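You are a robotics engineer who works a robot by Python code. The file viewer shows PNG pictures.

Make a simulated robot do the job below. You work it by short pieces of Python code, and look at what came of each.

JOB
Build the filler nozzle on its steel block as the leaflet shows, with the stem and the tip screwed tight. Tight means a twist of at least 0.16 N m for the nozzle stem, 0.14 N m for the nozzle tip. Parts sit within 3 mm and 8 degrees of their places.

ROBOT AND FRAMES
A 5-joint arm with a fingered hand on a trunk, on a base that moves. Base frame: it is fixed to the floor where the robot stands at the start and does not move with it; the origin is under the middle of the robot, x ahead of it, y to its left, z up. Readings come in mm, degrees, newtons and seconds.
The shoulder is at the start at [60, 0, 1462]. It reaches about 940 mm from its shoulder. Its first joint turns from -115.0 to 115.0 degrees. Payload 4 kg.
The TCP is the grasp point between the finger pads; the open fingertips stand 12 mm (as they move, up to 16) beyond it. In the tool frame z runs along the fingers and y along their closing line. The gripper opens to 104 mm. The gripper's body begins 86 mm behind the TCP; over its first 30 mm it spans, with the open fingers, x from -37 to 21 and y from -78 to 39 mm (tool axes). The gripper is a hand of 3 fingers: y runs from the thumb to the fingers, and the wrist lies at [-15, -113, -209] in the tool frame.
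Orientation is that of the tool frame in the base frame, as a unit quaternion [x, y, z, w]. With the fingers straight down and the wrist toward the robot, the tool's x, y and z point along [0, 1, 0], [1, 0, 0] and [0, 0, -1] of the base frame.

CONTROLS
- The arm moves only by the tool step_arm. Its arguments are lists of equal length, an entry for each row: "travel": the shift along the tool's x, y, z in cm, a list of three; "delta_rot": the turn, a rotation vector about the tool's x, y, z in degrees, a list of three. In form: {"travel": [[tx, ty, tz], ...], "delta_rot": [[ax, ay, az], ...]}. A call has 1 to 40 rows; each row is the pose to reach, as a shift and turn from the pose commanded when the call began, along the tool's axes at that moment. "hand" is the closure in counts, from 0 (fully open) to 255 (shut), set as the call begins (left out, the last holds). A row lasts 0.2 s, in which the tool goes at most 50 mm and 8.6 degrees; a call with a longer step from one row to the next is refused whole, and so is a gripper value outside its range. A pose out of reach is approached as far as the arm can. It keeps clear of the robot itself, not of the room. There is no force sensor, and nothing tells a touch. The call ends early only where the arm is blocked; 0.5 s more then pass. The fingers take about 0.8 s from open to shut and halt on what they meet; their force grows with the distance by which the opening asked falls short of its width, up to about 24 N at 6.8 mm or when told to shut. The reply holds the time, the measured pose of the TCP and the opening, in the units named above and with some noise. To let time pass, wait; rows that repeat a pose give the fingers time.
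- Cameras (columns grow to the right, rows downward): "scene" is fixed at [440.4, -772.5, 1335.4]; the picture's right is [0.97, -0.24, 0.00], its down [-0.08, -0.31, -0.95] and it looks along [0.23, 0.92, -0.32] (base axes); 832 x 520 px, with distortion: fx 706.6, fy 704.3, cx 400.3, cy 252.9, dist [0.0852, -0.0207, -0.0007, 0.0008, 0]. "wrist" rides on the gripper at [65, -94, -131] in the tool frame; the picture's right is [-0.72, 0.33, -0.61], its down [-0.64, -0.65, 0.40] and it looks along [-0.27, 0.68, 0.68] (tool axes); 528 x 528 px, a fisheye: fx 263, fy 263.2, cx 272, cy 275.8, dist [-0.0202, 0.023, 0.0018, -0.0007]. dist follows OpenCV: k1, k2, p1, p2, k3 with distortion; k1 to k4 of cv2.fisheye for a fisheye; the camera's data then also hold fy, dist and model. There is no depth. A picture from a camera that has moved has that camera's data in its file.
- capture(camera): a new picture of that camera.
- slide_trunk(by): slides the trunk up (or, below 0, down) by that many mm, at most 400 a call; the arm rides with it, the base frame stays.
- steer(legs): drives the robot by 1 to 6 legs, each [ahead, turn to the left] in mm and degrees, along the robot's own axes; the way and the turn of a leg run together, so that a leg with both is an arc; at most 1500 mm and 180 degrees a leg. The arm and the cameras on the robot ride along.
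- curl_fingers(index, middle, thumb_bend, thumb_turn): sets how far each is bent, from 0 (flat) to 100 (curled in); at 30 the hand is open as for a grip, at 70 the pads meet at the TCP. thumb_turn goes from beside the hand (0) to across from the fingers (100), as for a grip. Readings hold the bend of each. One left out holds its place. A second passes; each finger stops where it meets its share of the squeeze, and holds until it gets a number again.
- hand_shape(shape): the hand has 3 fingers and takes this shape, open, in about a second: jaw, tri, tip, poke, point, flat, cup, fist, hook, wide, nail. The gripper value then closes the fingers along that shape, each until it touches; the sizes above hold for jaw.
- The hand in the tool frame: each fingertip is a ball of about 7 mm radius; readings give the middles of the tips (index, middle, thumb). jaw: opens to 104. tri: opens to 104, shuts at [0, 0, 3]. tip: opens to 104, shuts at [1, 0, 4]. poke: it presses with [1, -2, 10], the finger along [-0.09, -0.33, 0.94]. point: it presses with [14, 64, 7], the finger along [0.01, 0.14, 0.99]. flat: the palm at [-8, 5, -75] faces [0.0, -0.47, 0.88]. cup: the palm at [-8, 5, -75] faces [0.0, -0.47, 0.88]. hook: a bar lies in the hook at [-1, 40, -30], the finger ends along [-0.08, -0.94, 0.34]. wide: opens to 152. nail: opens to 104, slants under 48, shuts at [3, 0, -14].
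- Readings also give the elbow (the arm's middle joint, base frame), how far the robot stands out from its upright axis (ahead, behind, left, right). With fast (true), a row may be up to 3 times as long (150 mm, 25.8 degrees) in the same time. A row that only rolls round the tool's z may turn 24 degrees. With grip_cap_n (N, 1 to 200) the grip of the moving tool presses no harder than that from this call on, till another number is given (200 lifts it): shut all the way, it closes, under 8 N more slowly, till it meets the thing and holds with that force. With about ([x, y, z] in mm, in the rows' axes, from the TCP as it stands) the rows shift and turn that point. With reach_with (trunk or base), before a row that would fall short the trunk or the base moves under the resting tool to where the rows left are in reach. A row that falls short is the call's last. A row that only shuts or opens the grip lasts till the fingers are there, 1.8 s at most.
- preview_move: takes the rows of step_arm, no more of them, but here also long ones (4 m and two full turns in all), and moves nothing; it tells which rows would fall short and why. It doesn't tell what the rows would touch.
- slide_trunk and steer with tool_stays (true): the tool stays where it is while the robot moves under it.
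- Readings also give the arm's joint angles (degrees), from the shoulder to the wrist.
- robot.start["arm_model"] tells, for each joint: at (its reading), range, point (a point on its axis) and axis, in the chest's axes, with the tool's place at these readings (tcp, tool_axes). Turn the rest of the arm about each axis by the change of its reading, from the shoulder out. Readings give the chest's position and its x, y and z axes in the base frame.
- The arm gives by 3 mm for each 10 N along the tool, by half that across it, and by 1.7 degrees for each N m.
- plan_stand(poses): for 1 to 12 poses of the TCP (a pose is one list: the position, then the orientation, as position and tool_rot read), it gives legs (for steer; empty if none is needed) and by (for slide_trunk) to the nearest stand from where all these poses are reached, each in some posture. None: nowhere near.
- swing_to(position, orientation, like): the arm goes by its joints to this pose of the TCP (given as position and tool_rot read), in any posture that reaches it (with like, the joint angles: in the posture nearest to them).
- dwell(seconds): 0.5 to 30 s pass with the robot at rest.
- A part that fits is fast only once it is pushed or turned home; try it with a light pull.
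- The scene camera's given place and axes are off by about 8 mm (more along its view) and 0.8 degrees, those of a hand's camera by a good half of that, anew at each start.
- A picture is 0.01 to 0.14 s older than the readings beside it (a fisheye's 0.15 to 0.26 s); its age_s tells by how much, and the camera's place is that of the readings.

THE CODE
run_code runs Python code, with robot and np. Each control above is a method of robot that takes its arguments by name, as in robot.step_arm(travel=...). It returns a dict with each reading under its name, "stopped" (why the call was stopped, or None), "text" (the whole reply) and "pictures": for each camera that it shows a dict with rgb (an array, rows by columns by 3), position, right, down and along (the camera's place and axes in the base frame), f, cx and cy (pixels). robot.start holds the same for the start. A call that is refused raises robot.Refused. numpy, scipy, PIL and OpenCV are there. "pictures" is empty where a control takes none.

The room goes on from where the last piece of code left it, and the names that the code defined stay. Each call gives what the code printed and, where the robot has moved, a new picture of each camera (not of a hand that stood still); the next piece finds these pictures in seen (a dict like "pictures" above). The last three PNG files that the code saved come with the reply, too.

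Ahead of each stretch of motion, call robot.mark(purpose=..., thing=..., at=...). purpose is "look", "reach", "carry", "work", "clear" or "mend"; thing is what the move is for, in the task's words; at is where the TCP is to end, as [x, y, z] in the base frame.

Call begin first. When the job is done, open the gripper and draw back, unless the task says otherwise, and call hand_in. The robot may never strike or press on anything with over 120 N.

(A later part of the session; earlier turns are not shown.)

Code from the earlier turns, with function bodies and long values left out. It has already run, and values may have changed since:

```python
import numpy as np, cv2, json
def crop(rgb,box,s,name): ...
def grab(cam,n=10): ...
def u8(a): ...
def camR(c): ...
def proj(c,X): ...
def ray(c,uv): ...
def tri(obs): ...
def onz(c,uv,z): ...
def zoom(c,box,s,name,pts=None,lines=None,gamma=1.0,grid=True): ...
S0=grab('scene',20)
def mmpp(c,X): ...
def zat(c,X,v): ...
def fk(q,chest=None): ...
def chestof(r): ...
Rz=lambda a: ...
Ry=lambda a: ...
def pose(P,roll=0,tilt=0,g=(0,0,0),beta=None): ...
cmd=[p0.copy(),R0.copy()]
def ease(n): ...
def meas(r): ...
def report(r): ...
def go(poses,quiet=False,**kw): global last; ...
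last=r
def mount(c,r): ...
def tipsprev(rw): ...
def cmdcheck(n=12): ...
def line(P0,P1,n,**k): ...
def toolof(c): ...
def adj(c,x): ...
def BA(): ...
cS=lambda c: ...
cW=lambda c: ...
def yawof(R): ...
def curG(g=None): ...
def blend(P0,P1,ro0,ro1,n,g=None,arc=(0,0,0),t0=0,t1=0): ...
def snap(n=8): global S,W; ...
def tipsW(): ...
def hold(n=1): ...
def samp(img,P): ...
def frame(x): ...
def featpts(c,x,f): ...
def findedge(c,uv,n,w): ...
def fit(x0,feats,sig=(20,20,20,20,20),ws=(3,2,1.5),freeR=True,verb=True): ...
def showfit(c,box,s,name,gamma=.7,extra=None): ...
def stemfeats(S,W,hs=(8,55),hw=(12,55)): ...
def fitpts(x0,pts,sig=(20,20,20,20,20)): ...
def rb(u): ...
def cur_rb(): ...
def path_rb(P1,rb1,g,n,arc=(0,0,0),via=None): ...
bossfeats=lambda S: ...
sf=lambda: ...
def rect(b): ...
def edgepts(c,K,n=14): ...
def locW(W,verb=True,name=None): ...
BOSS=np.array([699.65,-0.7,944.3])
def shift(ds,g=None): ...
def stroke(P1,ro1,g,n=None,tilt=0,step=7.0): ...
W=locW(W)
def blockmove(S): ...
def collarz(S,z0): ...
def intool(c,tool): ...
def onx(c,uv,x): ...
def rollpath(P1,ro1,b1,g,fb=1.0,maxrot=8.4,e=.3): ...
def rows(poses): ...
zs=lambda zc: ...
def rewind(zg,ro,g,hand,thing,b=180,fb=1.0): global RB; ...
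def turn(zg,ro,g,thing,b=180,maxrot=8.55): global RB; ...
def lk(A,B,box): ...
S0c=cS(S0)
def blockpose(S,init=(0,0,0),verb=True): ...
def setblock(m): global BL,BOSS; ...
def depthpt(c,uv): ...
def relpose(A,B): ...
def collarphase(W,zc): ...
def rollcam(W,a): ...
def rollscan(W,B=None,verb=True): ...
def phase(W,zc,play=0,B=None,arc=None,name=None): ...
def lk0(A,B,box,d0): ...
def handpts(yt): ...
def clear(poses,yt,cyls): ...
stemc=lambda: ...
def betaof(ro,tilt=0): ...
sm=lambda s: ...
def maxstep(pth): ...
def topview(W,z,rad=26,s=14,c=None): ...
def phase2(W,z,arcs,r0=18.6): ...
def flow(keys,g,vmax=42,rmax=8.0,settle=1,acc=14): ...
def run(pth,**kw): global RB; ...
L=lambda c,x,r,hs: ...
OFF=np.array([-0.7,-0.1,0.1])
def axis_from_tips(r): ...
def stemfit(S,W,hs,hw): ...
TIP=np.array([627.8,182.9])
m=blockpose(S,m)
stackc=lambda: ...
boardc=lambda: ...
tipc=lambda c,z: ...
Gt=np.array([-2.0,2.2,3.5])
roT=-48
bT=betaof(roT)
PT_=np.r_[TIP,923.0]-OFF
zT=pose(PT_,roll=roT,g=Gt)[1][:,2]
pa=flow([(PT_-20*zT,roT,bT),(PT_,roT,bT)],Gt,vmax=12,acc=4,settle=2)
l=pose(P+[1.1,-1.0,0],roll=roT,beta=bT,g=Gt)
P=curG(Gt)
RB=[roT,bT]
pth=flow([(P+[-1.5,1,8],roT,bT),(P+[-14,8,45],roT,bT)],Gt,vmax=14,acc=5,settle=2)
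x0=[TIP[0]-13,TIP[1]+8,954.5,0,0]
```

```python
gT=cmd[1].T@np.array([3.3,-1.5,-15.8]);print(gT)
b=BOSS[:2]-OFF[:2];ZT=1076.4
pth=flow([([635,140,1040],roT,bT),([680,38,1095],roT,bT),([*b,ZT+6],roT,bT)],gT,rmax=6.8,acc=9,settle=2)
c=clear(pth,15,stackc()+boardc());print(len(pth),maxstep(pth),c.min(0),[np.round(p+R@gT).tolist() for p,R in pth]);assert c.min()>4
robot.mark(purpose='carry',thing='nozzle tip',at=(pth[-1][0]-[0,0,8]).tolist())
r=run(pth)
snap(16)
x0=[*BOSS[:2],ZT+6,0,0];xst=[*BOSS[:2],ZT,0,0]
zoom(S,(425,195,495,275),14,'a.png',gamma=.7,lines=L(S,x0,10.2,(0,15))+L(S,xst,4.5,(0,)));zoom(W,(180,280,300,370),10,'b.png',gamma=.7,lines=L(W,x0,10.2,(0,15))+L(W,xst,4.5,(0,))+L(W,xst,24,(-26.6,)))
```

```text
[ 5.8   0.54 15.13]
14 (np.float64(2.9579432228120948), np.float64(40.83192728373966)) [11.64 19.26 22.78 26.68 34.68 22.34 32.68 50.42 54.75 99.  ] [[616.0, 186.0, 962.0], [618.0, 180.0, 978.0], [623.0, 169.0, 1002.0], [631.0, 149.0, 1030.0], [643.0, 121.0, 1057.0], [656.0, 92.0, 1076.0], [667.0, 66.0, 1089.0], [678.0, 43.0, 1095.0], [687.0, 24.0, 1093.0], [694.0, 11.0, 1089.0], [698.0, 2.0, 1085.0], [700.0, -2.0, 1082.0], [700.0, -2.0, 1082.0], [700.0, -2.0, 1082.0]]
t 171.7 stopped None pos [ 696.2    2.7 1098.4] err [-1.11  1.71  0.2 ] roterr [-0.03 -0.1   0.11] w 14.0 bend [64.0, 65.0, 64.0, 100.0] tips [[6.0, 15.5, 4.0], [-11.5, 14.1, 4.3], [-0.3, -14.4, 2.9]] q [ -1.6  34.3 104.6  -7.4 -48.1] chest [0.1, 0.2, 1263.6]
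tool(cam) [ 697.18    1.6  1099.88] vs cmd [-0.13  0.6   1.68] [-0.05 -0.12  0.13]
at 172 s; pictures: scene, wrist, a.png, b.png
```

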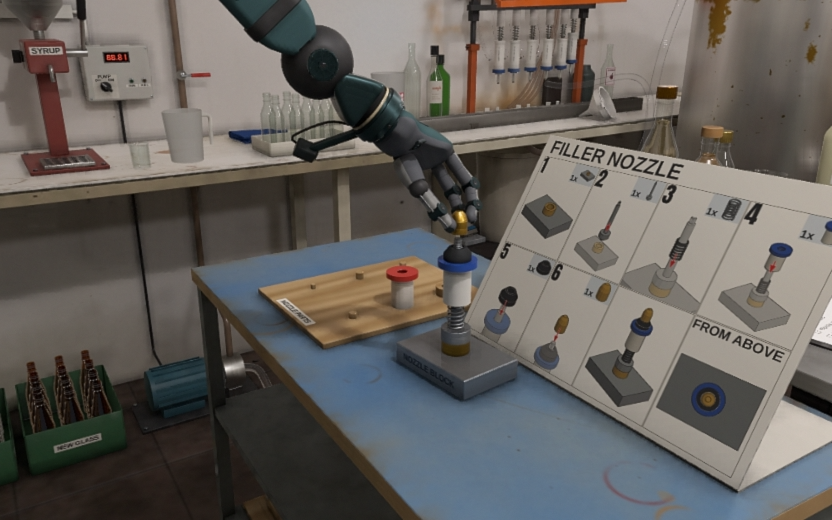

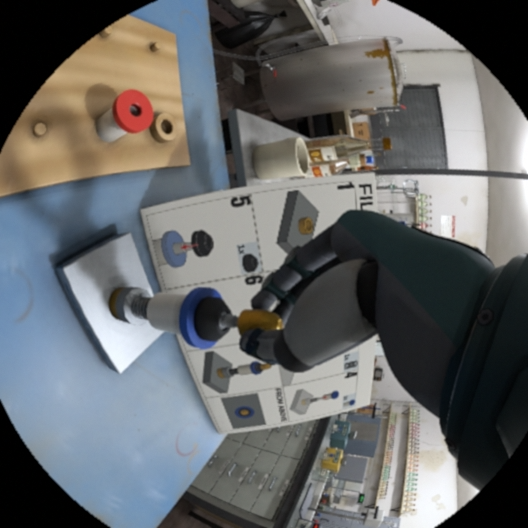

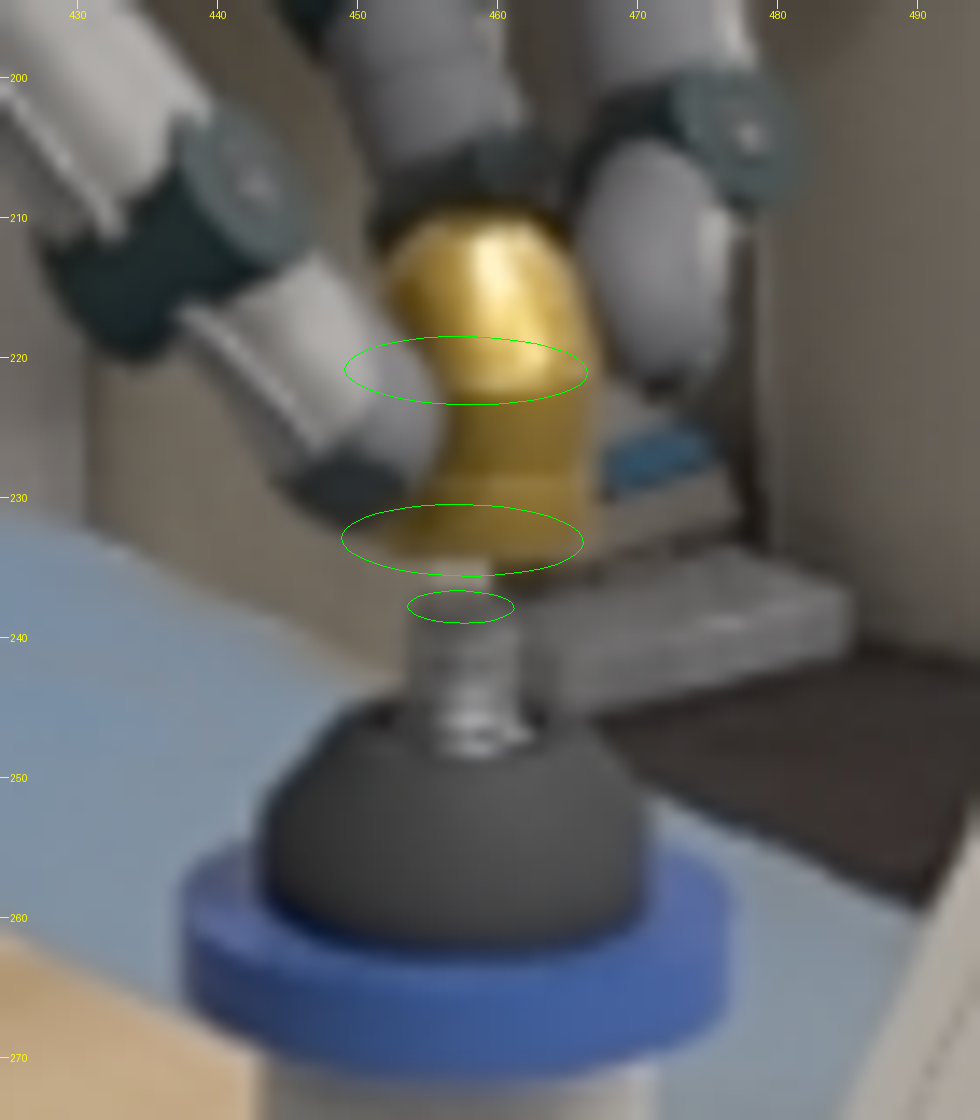

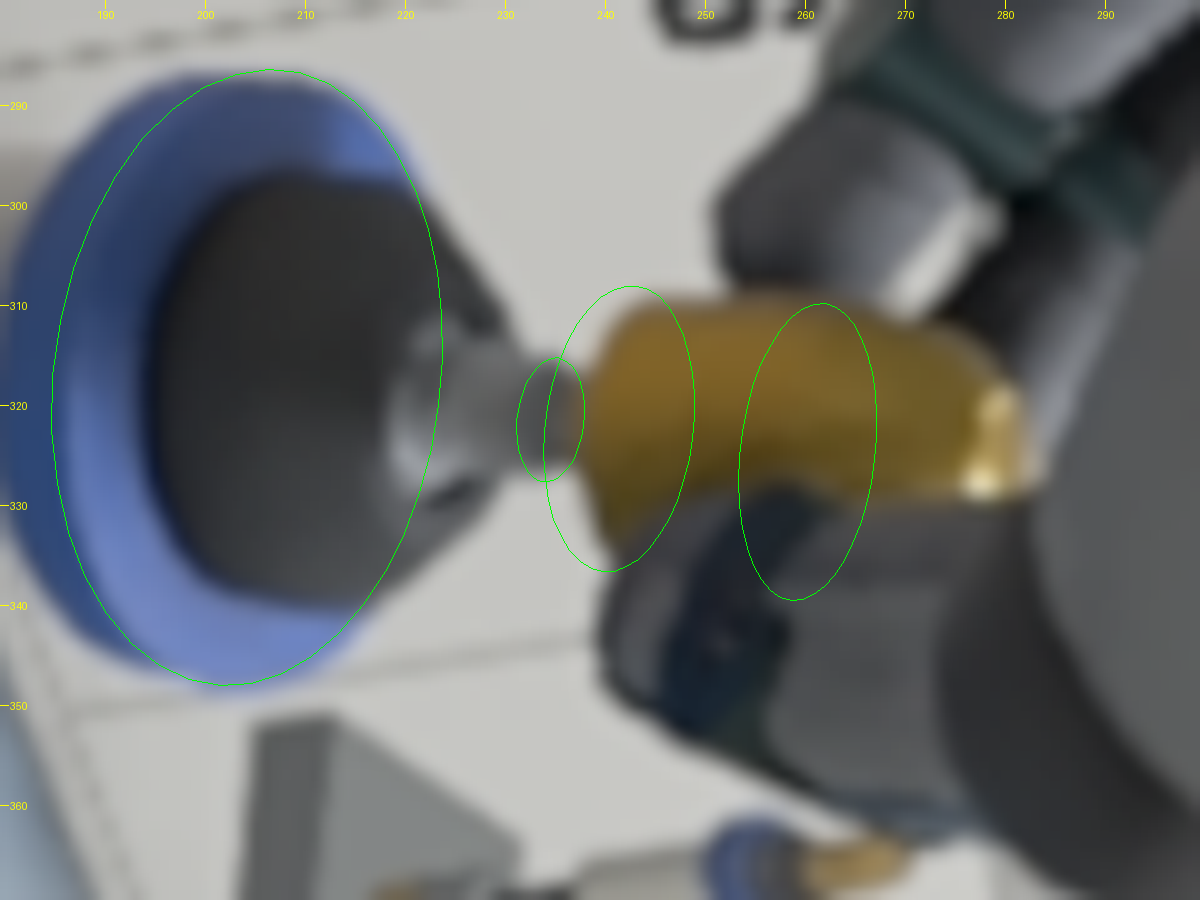

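```python
_fp=featpts
TP=dict(h0=14.5,b=15.0)
def rprof(h): return 10.1*np.sqrt(np.maximum(1-(np.maximum(h-TP['h0'],0)/TP['b'])**2,1e-3))
def featpts(c,x,f):
    if f[0]!='prof': return _fp(c,x,f)
    _,dr,h0,h1,n,sd=f;o,u=frame(x);d=c['position']-o;dz0=d@u;d=d-u*dz0;D=np.linalg.norm(d);e1=d/D;e2=np.cross(u,e1)
    def P(h,s):
        r=rprof(h)+dr;rp=(rprof(h+.05)-rprof(h-.05))/.1;a=np.arccos(np.clip((r+rp*(dz0-h))/D,-1,1))
        return o+h[:,None]*u+r[:,None]*(np.cos(a)[:,None]*e1+s*np.sin(a)[:,None]*e2)
    h=np.linspace(h0,h1,n);U=[];N=[]
    for s in sd:
        uv=proj(c,P(h,s));t=(proj(c,P(h+.05,s))-uv)*s;t/=np.linalg.norm(t,axis=1)[:,None];U.append(uv);N.append(np.stack([-t[:,1],t[:,0]],1))
    return np.concatenate(U),np.concatenate(N)
# check the profile on the board picture
print('on board');fit([*TIP,909.5,0,0],[(S0c,('prof',0,2,25,16,(1,-1))),(S0c,('rim',10.1,0,-70,70,10)),(S0c,('rim',4.4,28,120,240,5))],sig=(1,1,2,3,3),ws=(2,1.5));showfit(S0c,(358,288,386,320),20,'c.png')
xs=fit([*BOSS[:2],1049.8,0,0],[(S,('side',16.8,1,6,4,(1,-1))),(S,('rim',23.7,-8,-80,80,14)),(W,('rim',23.7,0,100,135,6)),(W,('rim',23.7,0,-135,-100,6)),(W,('rim',23.7,-8,-80,80,20)),(W,('side',4.7,21,25,4,(1,-1))),(S,('side',4.7,19,24,4,(-1,)))],sig=(3,3,1,.01,.01),ws=(2.5,1.5))
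x0=fitpts([699.5,-2,1083.5,0,5],[(S,28,(459.3,210.3),.5),(S,0,(458.2,232),.7),(W,0,(243,323.7),.7),(W,28,(279.3,323.7),.5)]);print(x0)
xt=fit(x0,[(S,('prof',0,2,25,16,(1,))),(S,('prof',0,21,25,4,(-1,))),(S,('rim',10.1,0,-60,70,10)),(S,('rim',4.4,28,120,240,5)),(W,('prof',0,1,25,20,(-1,))),(W,('rim',10.1,0,-85,55,14)),(W,('rim',4.4,28,-180,180,14))],sig=(3,3,3,8,8),ws=(2,1.5))
print('offset',xt[:2]-xs[:2])
showfit(S,(440,200,480,250),20,'a.png');showfit(W,(215,295,295,350),14,'b.png')
```

```text
on board
fit [627.95 183.23 911.2   -2.45 -14.26] dr [-0. -0. -0.] sd [0.31 1.04 0.68 1.47 2.69] rms 0.26461386468698034
fit [ 699.41   -1.89 1050.95    0.      0.  ] dr [ 0.11  0.01  0.01  0.   -0.03 -0.17  0.  ] sd [0.12 0.07 0.14 0.01 0.01] rms 0.36286481802102594
pts [ 700.07   -2.58 1082.64    2.26    5.29] [-0.21 -0.97  0.37  1.5  -0.45 -0.21  0.33  0.11]
[ 700.07   -2.58 1082.64    2.26    5.29]
fit [ 700.28   -2.52 1082.59    0.78    5.15] dr [-0.02 -0.01 -0.   -0.    0.01 -0.01 -0.56] sd [0.23 0.13 0.13 0.94 0.52] rms 0.4972425187393168
offset [ 0.87 -0.63]
at 172 s; pictures: c.png, a.png, b.png
```

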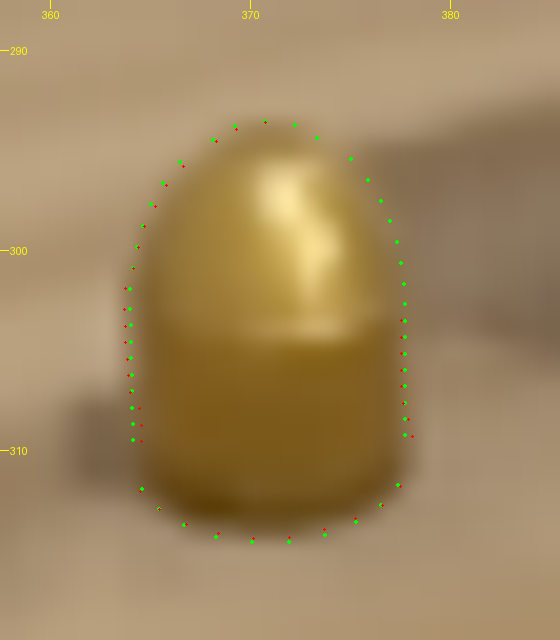

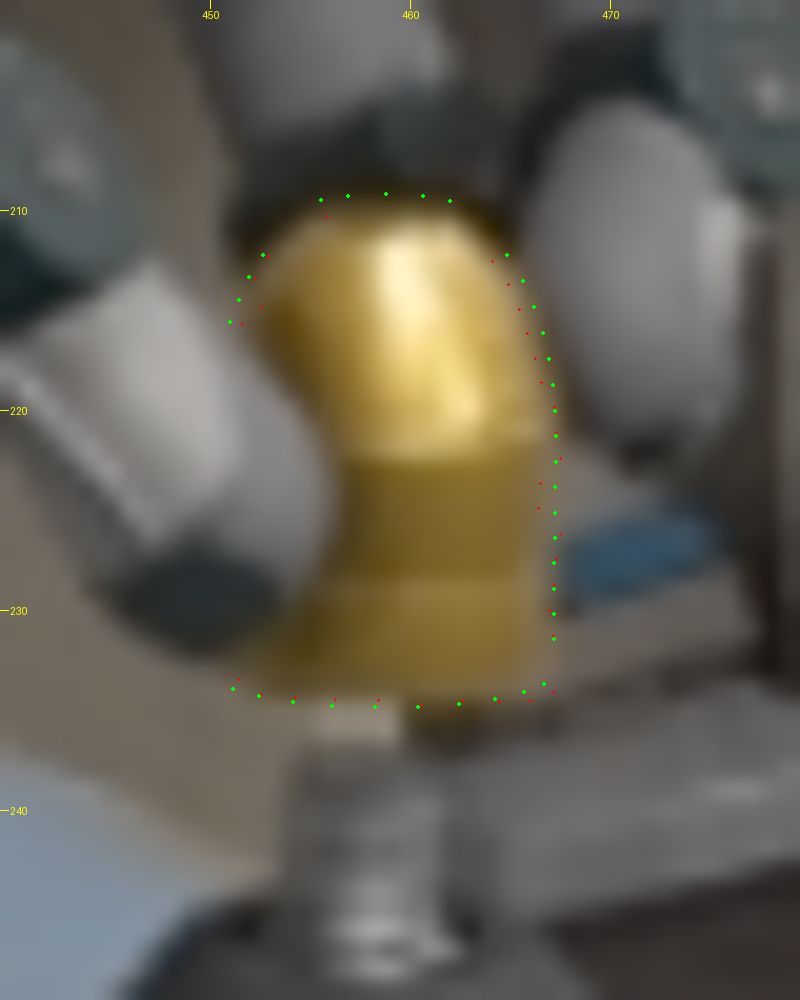

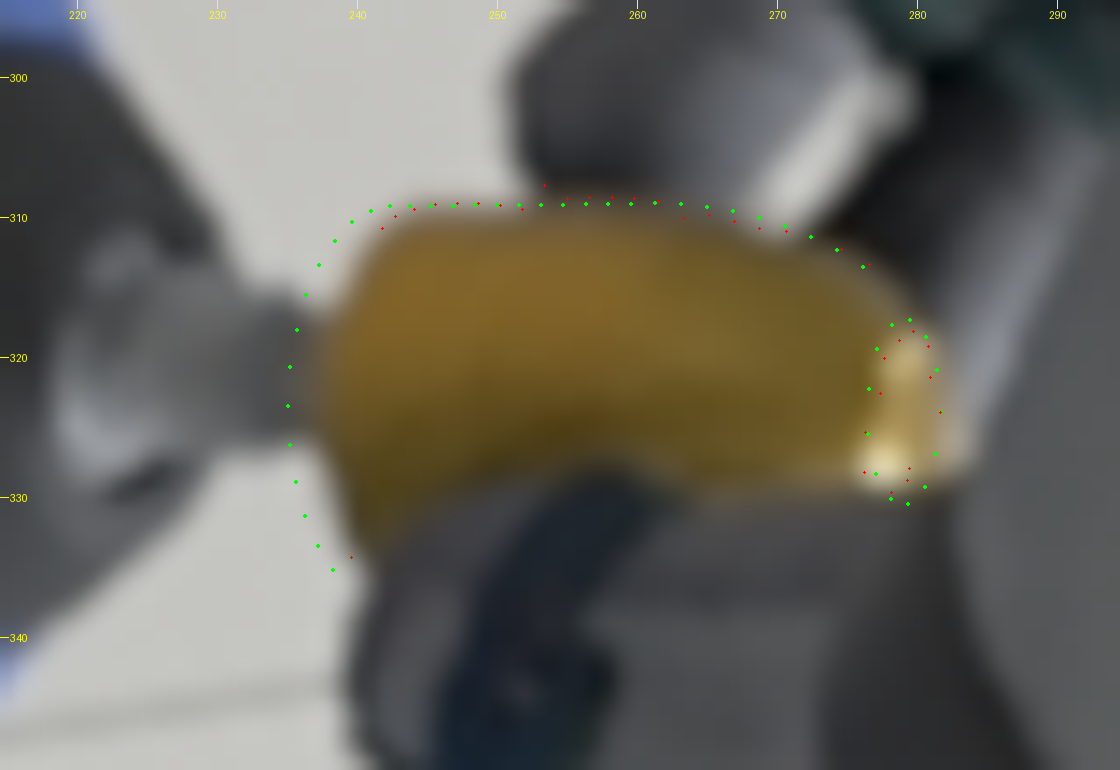

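```python
import inspect
snap(10)
zoom(S,(420,185,500,285),9,'a.png',gamma=.8,lines=L(S,xt,10.1,[0,14.5])+L(S,xs,4.75,[15.5,25.4]))
zoom(W,(170,170,400,400),4,'b.png',gamma=.8)
zoom(S,(420,185,500,285),9,'c.png',gamma=.8)
print([f[1] for f in fit.feats])
```

```text
tool(cam) [ 697.18    1.6  1099.88] vs cmd [-0.13  0.6   1.68] [-0.05 -0.12  0.13]
[('prof', 0, 2, 25, 16, (1,)), ('prof', 0, 21, 25, 4, (-1,)), ('rim', 10.1, 0, -60, 70, 10), ('rim', 4.4, 28, 120, 240, 5), ('prof', 0, 1, 25, 20, (-1,)), ('rim', 10.1, 0, -85, 55, 14), ('rim', 4.4, 28, -180, 180, 14)]
at 172 s; pictures: a.png, b.png, c.png
```

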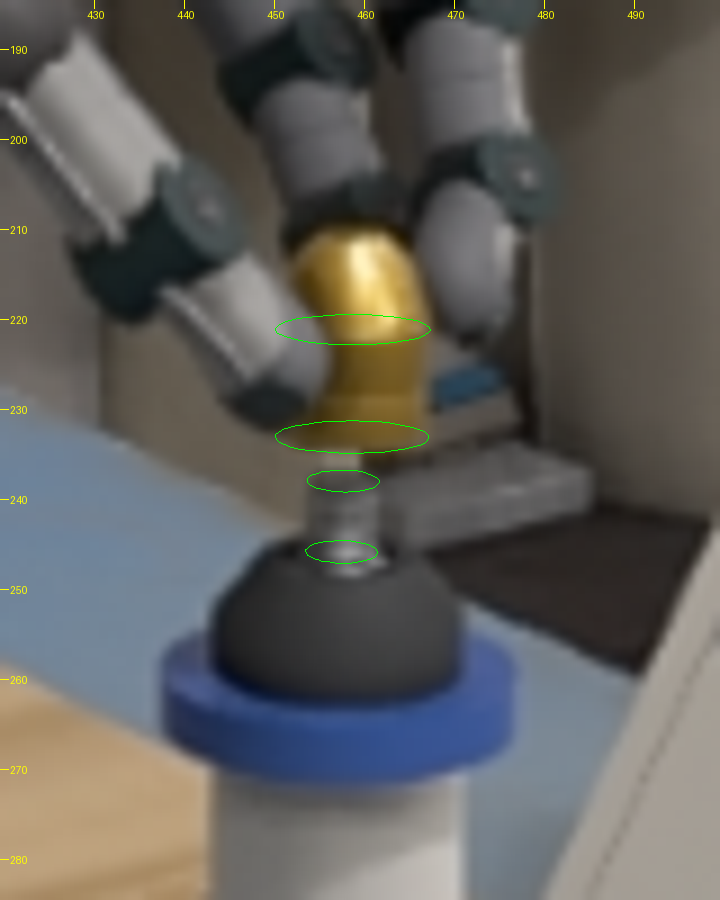

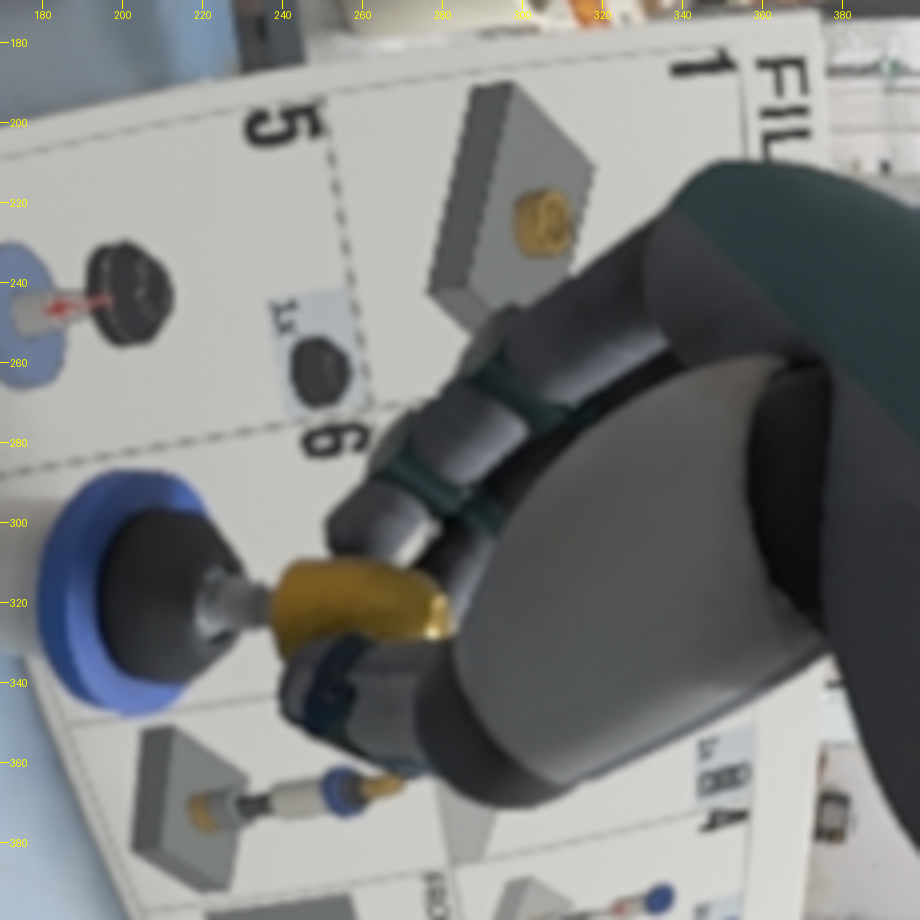

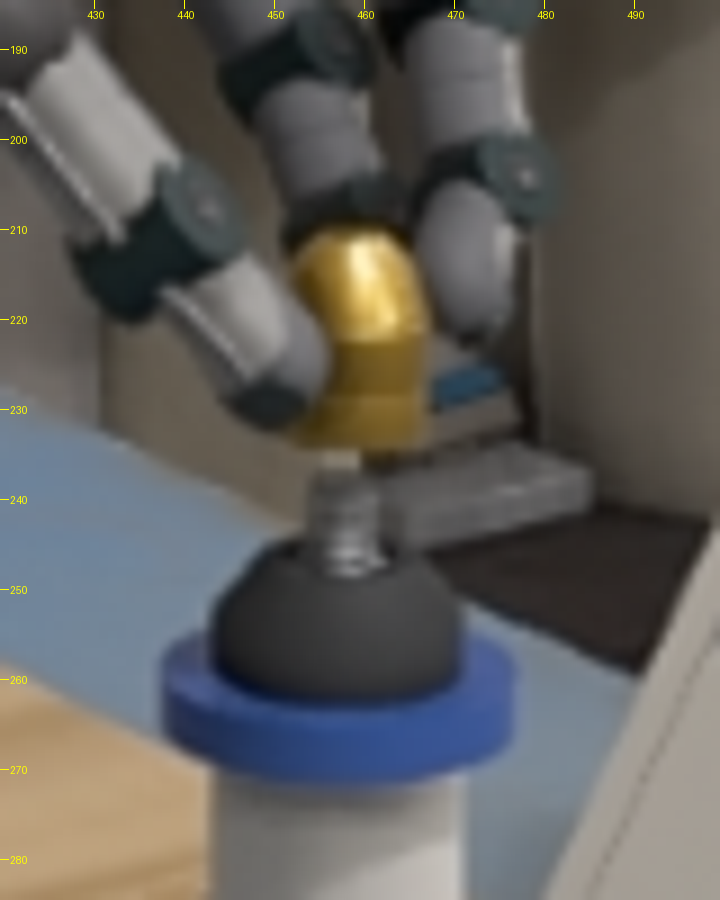

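```python
print(W['position'],S['position'])
x0=np.array([xt[0],xt[1],xt[2],0,0])
ax=lambda c,x,h0,h1:[proj(c,np.array([frame(x)[0]+frame(x)[1]*h for h in (h0,h1)]))]
a=zoom(W,(215,290,295,350),11,None,gamma=.7,lines=L(W,xt,10.1,[0,14.5])+L(W,xt,4.4,[27])+L(W,xs,4.75,[15.5,25.4]))
b=zoom(W,(215,290,295,350),11,None,gamma=.7,lines=L(W,x0,10.1,[0,14.5])+L(W,x0,4.4,[27])+L(W,xs,4.75,[15.5,25.4]))
c=zoom(W,(215,290,295,350),11,'c.png',gamma=.7)
a.save('a.png');b.save('b.png')
u=frame(xt)[1];uT=W['tool'][1].T@u;print(uT,rb(uT),RB)
print({k:last[k] for k in last if k not in('pictures','text')})
```

```text
[ 545.02   42.6  1177.93] [ 447.37 -765.57 1334.02]
[-0.5   0.07 -0.86] (np.float64(-41.34130993430449), np.float64(130.3625496308004)) [np.float64(-48.0), np.float64(131.5983671946653)]
{'stopped': None, 'time_s': 171.7, 'position': [696.2, 2.7, 1098.4], 'tool_rot': [0.419, 0.86, -0.127, 0.262], 'grip_width': 14.0, 'shape': 'jaw', 'bend': [64.0, 65.0, 64.0, 100.0], 'fingertips': [[6.0, 15.5, 4.0], [-11.5, 14.1, 4.3], [-0.3, -14.4, 2.9]], 'joint angles': [-1.6, 34.3, 0.0, 104.6, 0.0, -7.4, -48.1], 'elbow': [283.0, 7.3, 1522.5], "joints allow a turn about the tool's z of": [0.0, 0.0], 'trunk travel left (down, up)': [-775.0, 215.0], 'robot x, y, heading': [3.0, 3.9, 0.1], 'stands out': [741.0, 286.0, 326.0, 326.0], 'chest position': [0.1, 0.2, 1263.6], 'chest axes': [[1.0, 0.0, 0.0], [0.0, 1.0, -0.0001], [0.0, 0.0001, 1.0]]}
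at 172 s; pictures: c.png, a.png, b.png
```

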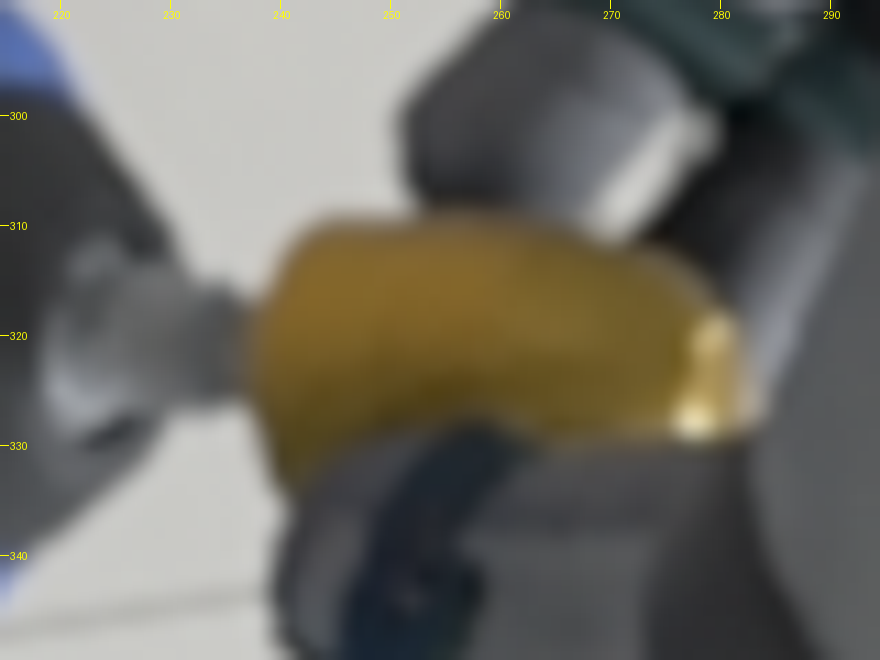

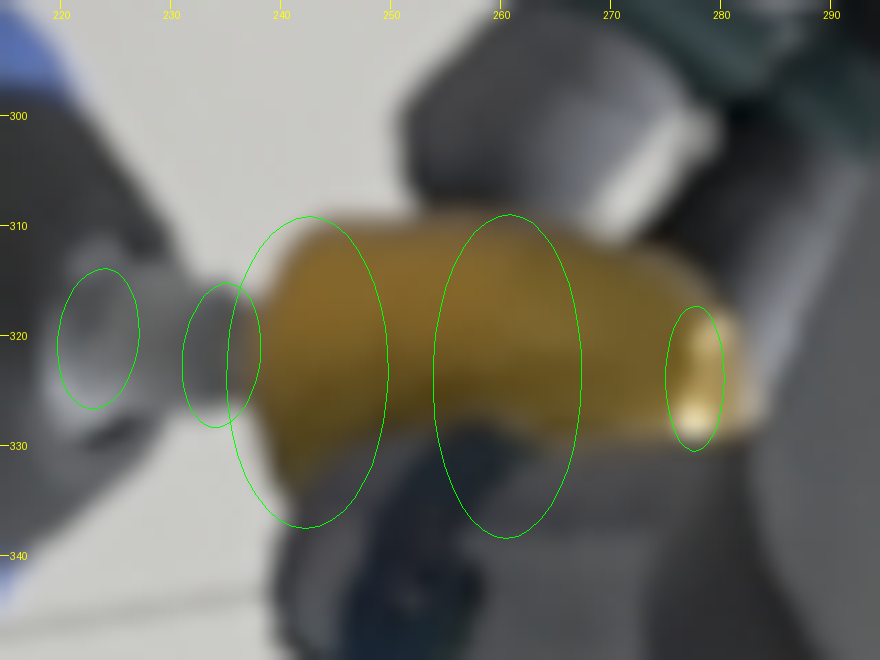

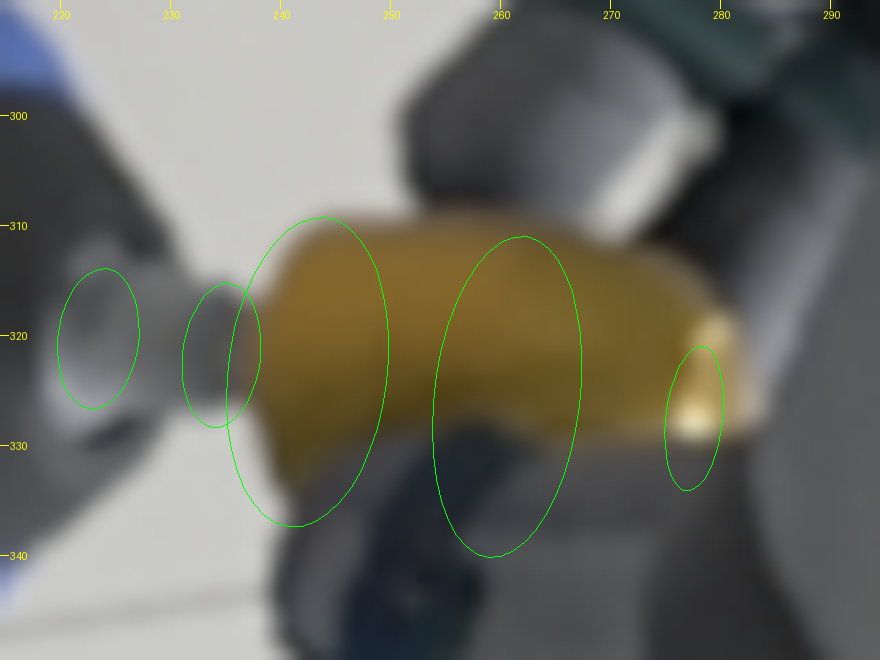

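```python
S_h,W_h=S,W
Pb=curG(gT);print(Pb)
ro1,b1=-41.8,130.5
keys=[(Pb+[-.5,.3,-.8],(RB[0]+ro1)/2,(RB[1]+b1)/2),(Pb+[-.95,.55,-2.5],ro1,b1),(Pb+[-.95,.55,-4.8],ro1,b1),(Pb+[-.95,.55,-7],ro1,b1),(Pb+[-.95,.55,-8.3],ro1,b1),(Pb+[-.95,.55,-9.2],ro1,b1)]
pth=[pose(k[0],roll=k[1],beta=k[2],g=gT) for k in keys];pth.append(pth[-1])
print(maxstep(pth),clear(pth,15,stackc()).min(0))
flow.rb=[ro1,b1]
robot.mark(purpose='carry',thing='nozzle tip',at=pth[-1][0].tolist())
run(pth)
snap(10)
x1=np.array([699.35,-1.95,1073.6,0,0])
zoom(S,(420,190,500,280),9,'a.png',gamma=.8,lines=L(S,x1,10.1,[0,14.5]))
zoom(W,(200,285,295,355),10,'b.png',gamma=.7,lines=L(W,x1,10.1,[0,14.5])+L(W,x1,4.4,[27]))
```

```text
[ 699.94   -1.5  1082.4 ]
(np.float64(3.281138024624486), np.float64(2.2999999999999545)) [  5.66  11.35  14.8   18.74  26.74 136.49]
t 173.5 stopped None pos [ 695.8    2.1 1089.1] err [-0.44  1.65 -0.01] roterr [-0.03 -0.14  0.06] w 13.9 bend [64.0, 64.0, 65.0, 100.0] tips [[6.0, 15.5, 4.0], [-11.5, 14.1, 4.3], [-0.3, -14.4, 2.9]] q [ -1.2  35.1 105.6 -10.4 -41.8] chest [0.4, 0.3, 1263.6]
tool(cam) [ 695.44    2.2  1088.76] vs cmd [-0.8   1.75 -0.36] [ 0.08 -0.19  0.14]
at 173 s; pictures: scene, wrist, a.png, b.png
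```

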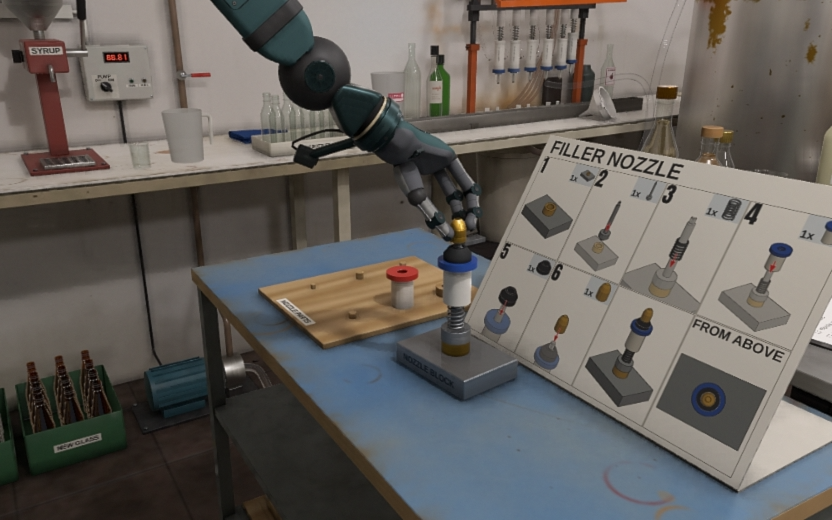

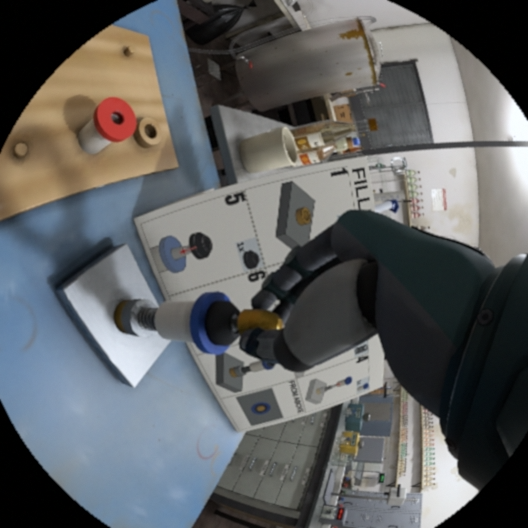

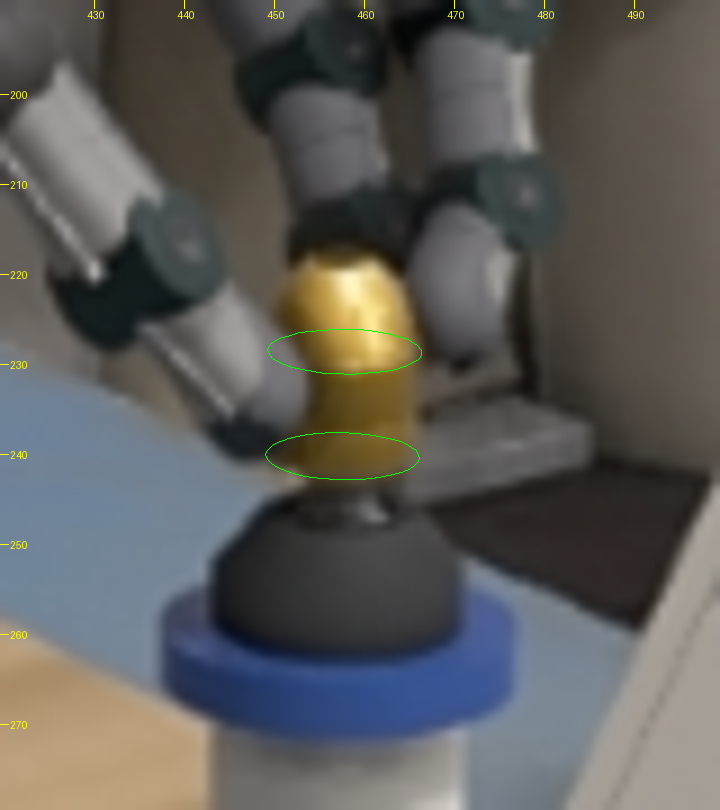

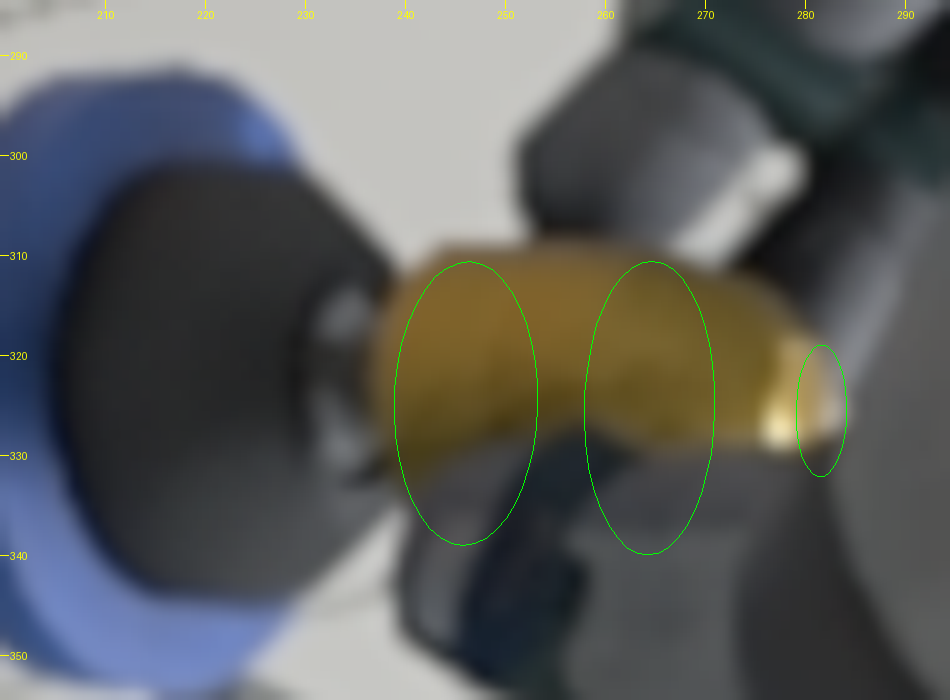

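```python
print('tip in wrist',lk(W_h,W,(243,305,283,327)),'finger',lk(W_h,W,(250,290,282,308)),'thumb',lk(W_h,W,(238,332,270,355)))
print('blue',lk(S_h,S,(434,252,482,275)),'cone',lk(S_h,S,(440,248,474,264)))
S_1,W_1=S,W
m=blockpose(S,m)
zoom(S,(435,205,485,265),15,'a.png',gamma=.6)
zoom(S_h,(435,205,485,265),15,'b.png',gamma=.6)
print(proj(S,np.array([[699.35,-1.95-10.1,z] for z in (1066,1068,1070,1072,1074)])))
```

```text
tip in wrist [-0.03 -0.22] finger [ 0.33 -0.29] thumb [ 0.08 -0.22]
blue [-0.05 -0.03] cone [-0.05  0.03]
block moved [-0.41 -0.88  0.92] cost 0.2774573582899841
[[460.05 248.81]
 [460.09 247.21]
 [460.12 245.61]
 [460.16 244.  ]
 [460.2  242.39]]
at 173 s; pictures: a.png, b.png
```

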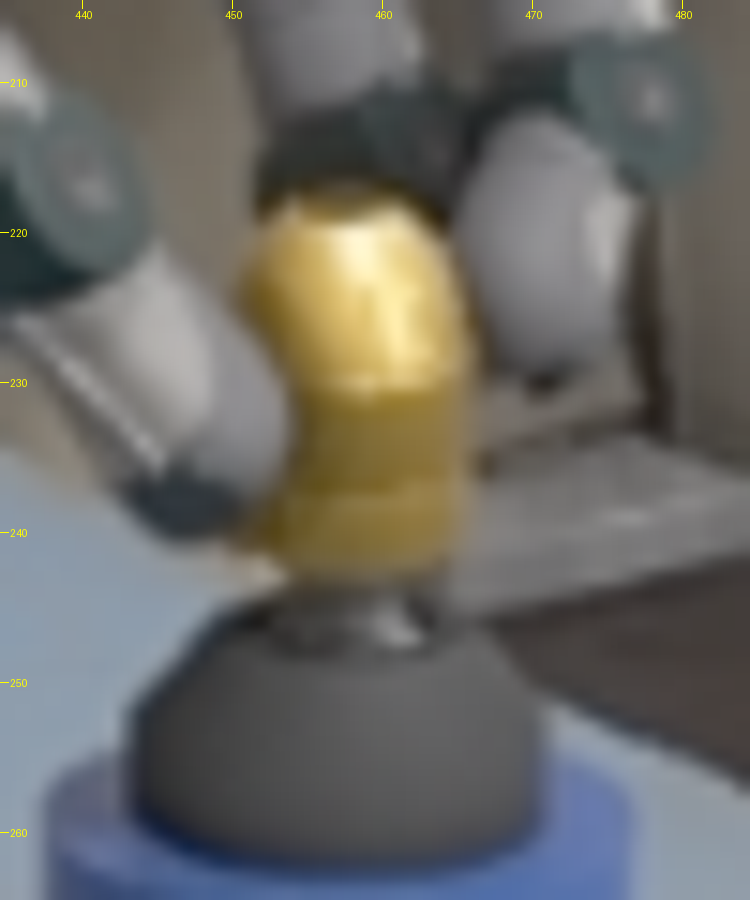

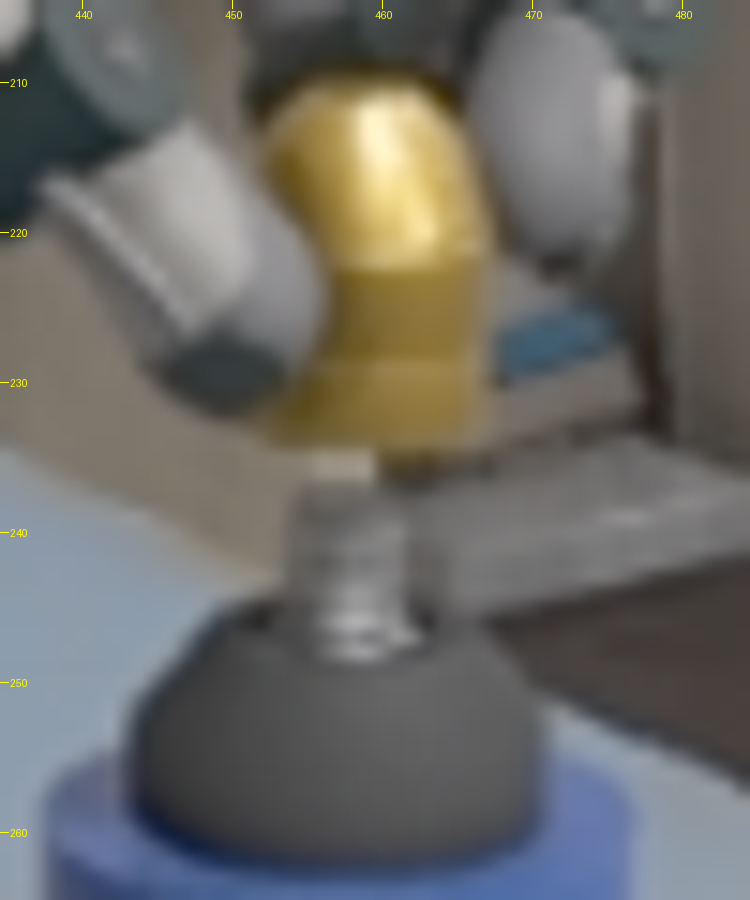

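```python
pth=shift([(0,0,-1.2),(0,0,-2.2),(0,0,-2.6),(0,0,-2.6)],gT)
flow.rb=list(RB)
robot.mark(purpose='carry',thing='nozzle tip',at=pth[-1][0].tolist())
run(pth)
snap(10)
print('tip in wrist',lk(W_1,W,(243,305,283,327)),'finger',lk(W_1,W,(250,290,282,308)),'thumb',lk(W_1,W,(238,332,270,355)))
print('blue',lk(S_1,S,(434,252,482,275)),'tip',lk(S_1,S,(454,219,465,234)),'hand',lk(S_1,S,(400,150,470,200)))
zoom(S,(435,205,485,265),15,'a.png',gamma=.6)
zoom(W,(200,285,295,355),10,'b.png',gamma=.7)
S_2,W_2=S,W
```

```text
t 174.7 stopped None pos [ 696.5    0.5 1086.9] err [0.26 0.05 0.39] roterr [-0.08 -0.24  0.07] w 13.7 bend [63.0, 64.0, 65.0, 100.0] tips [[7.3, 14.2, 4.2], [-11.5, 14.1, 4.3], [0.2, -14.4, 3.2]] q [ -1.2  35.3 105.5 -10.6 -41.8] chest [0.0, 0.4, 1263.6]
tool(cam) [ 695.66    0.51 1087.95] vs cmd [-0.58  0.06  1.44] [ 0.1  -0.23 -0.03]
tip in wrist [-0.37 -0.93] finger [-0.83 -1.11] thumb [ 0.23 -1.39]
blue [0.03 0.01] tip [0.39 1.08] hand [0.05 1.  ]
at 175 s; pictures: scene, wrist, a.png, b.png
```

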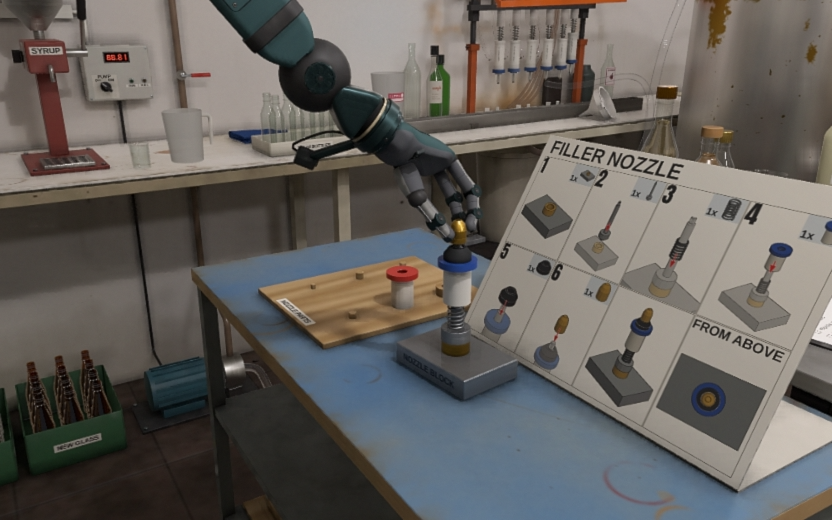

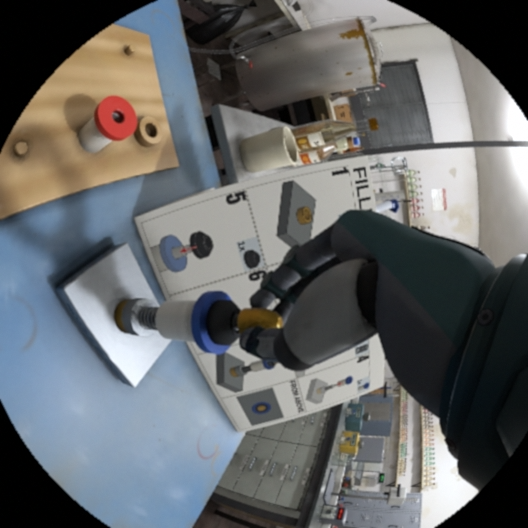

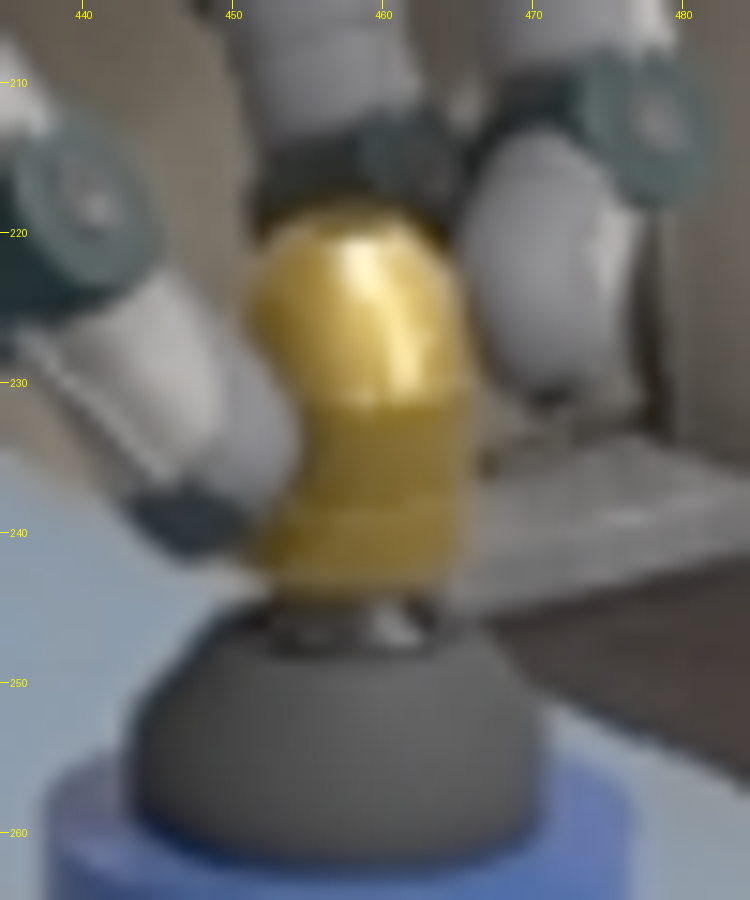

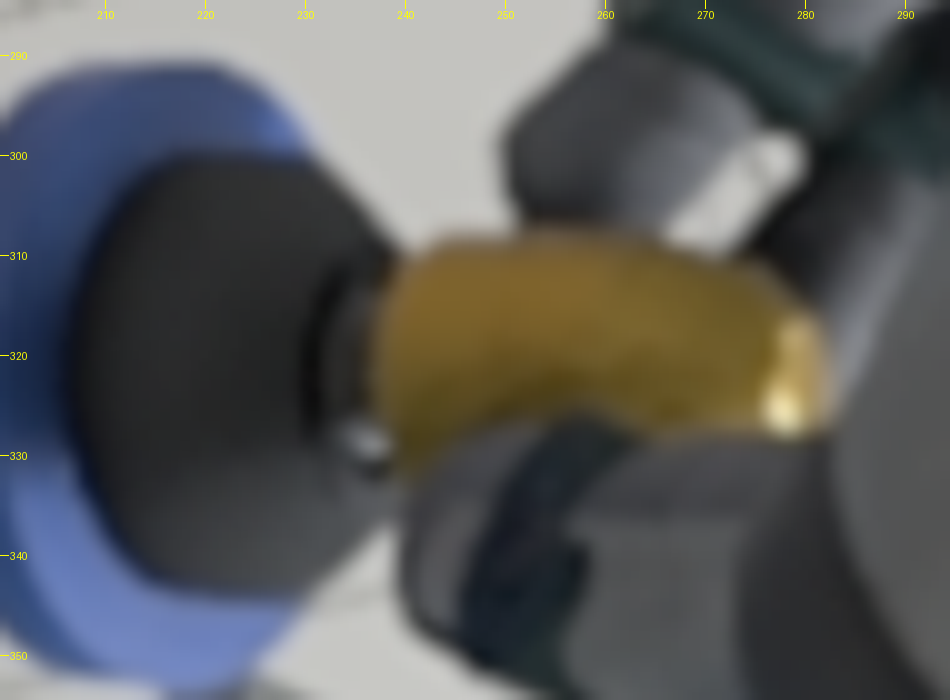

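```python
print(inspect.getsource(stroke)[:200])
g=np.array([-1.8,0.5,3.5]);P0=curG(g);print(P0,BOSS[:2]-OFF[:2])
P1=np.r_[BOSS[:2]-OFF[:2],P0[2]-0.1]
pth=stroke(P1,45,g=g,tilt=-2);pth.append(pth[-1])
print(len(pth),maxstep(pth));print(clear(pth,14.3,stackc()).min(0))
print(robot.preview_move(**rows(pth))['text'])
```

```text
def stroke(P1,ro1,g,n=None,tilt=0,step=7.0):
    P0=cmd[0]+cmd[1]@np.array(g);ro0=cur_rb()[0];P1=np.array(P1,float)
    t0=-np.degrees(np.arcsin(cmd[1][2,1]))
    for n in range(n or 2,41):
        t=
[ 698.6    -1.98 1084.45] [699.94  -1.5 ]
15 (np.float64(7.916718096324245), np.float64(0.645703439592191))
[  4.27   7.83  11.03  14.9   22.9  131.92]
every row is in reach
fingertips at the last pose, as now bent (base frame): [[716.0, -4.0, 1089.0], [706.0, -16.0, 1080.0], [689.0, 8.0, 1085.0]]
at 175 s; pictures: scene, wrist
```

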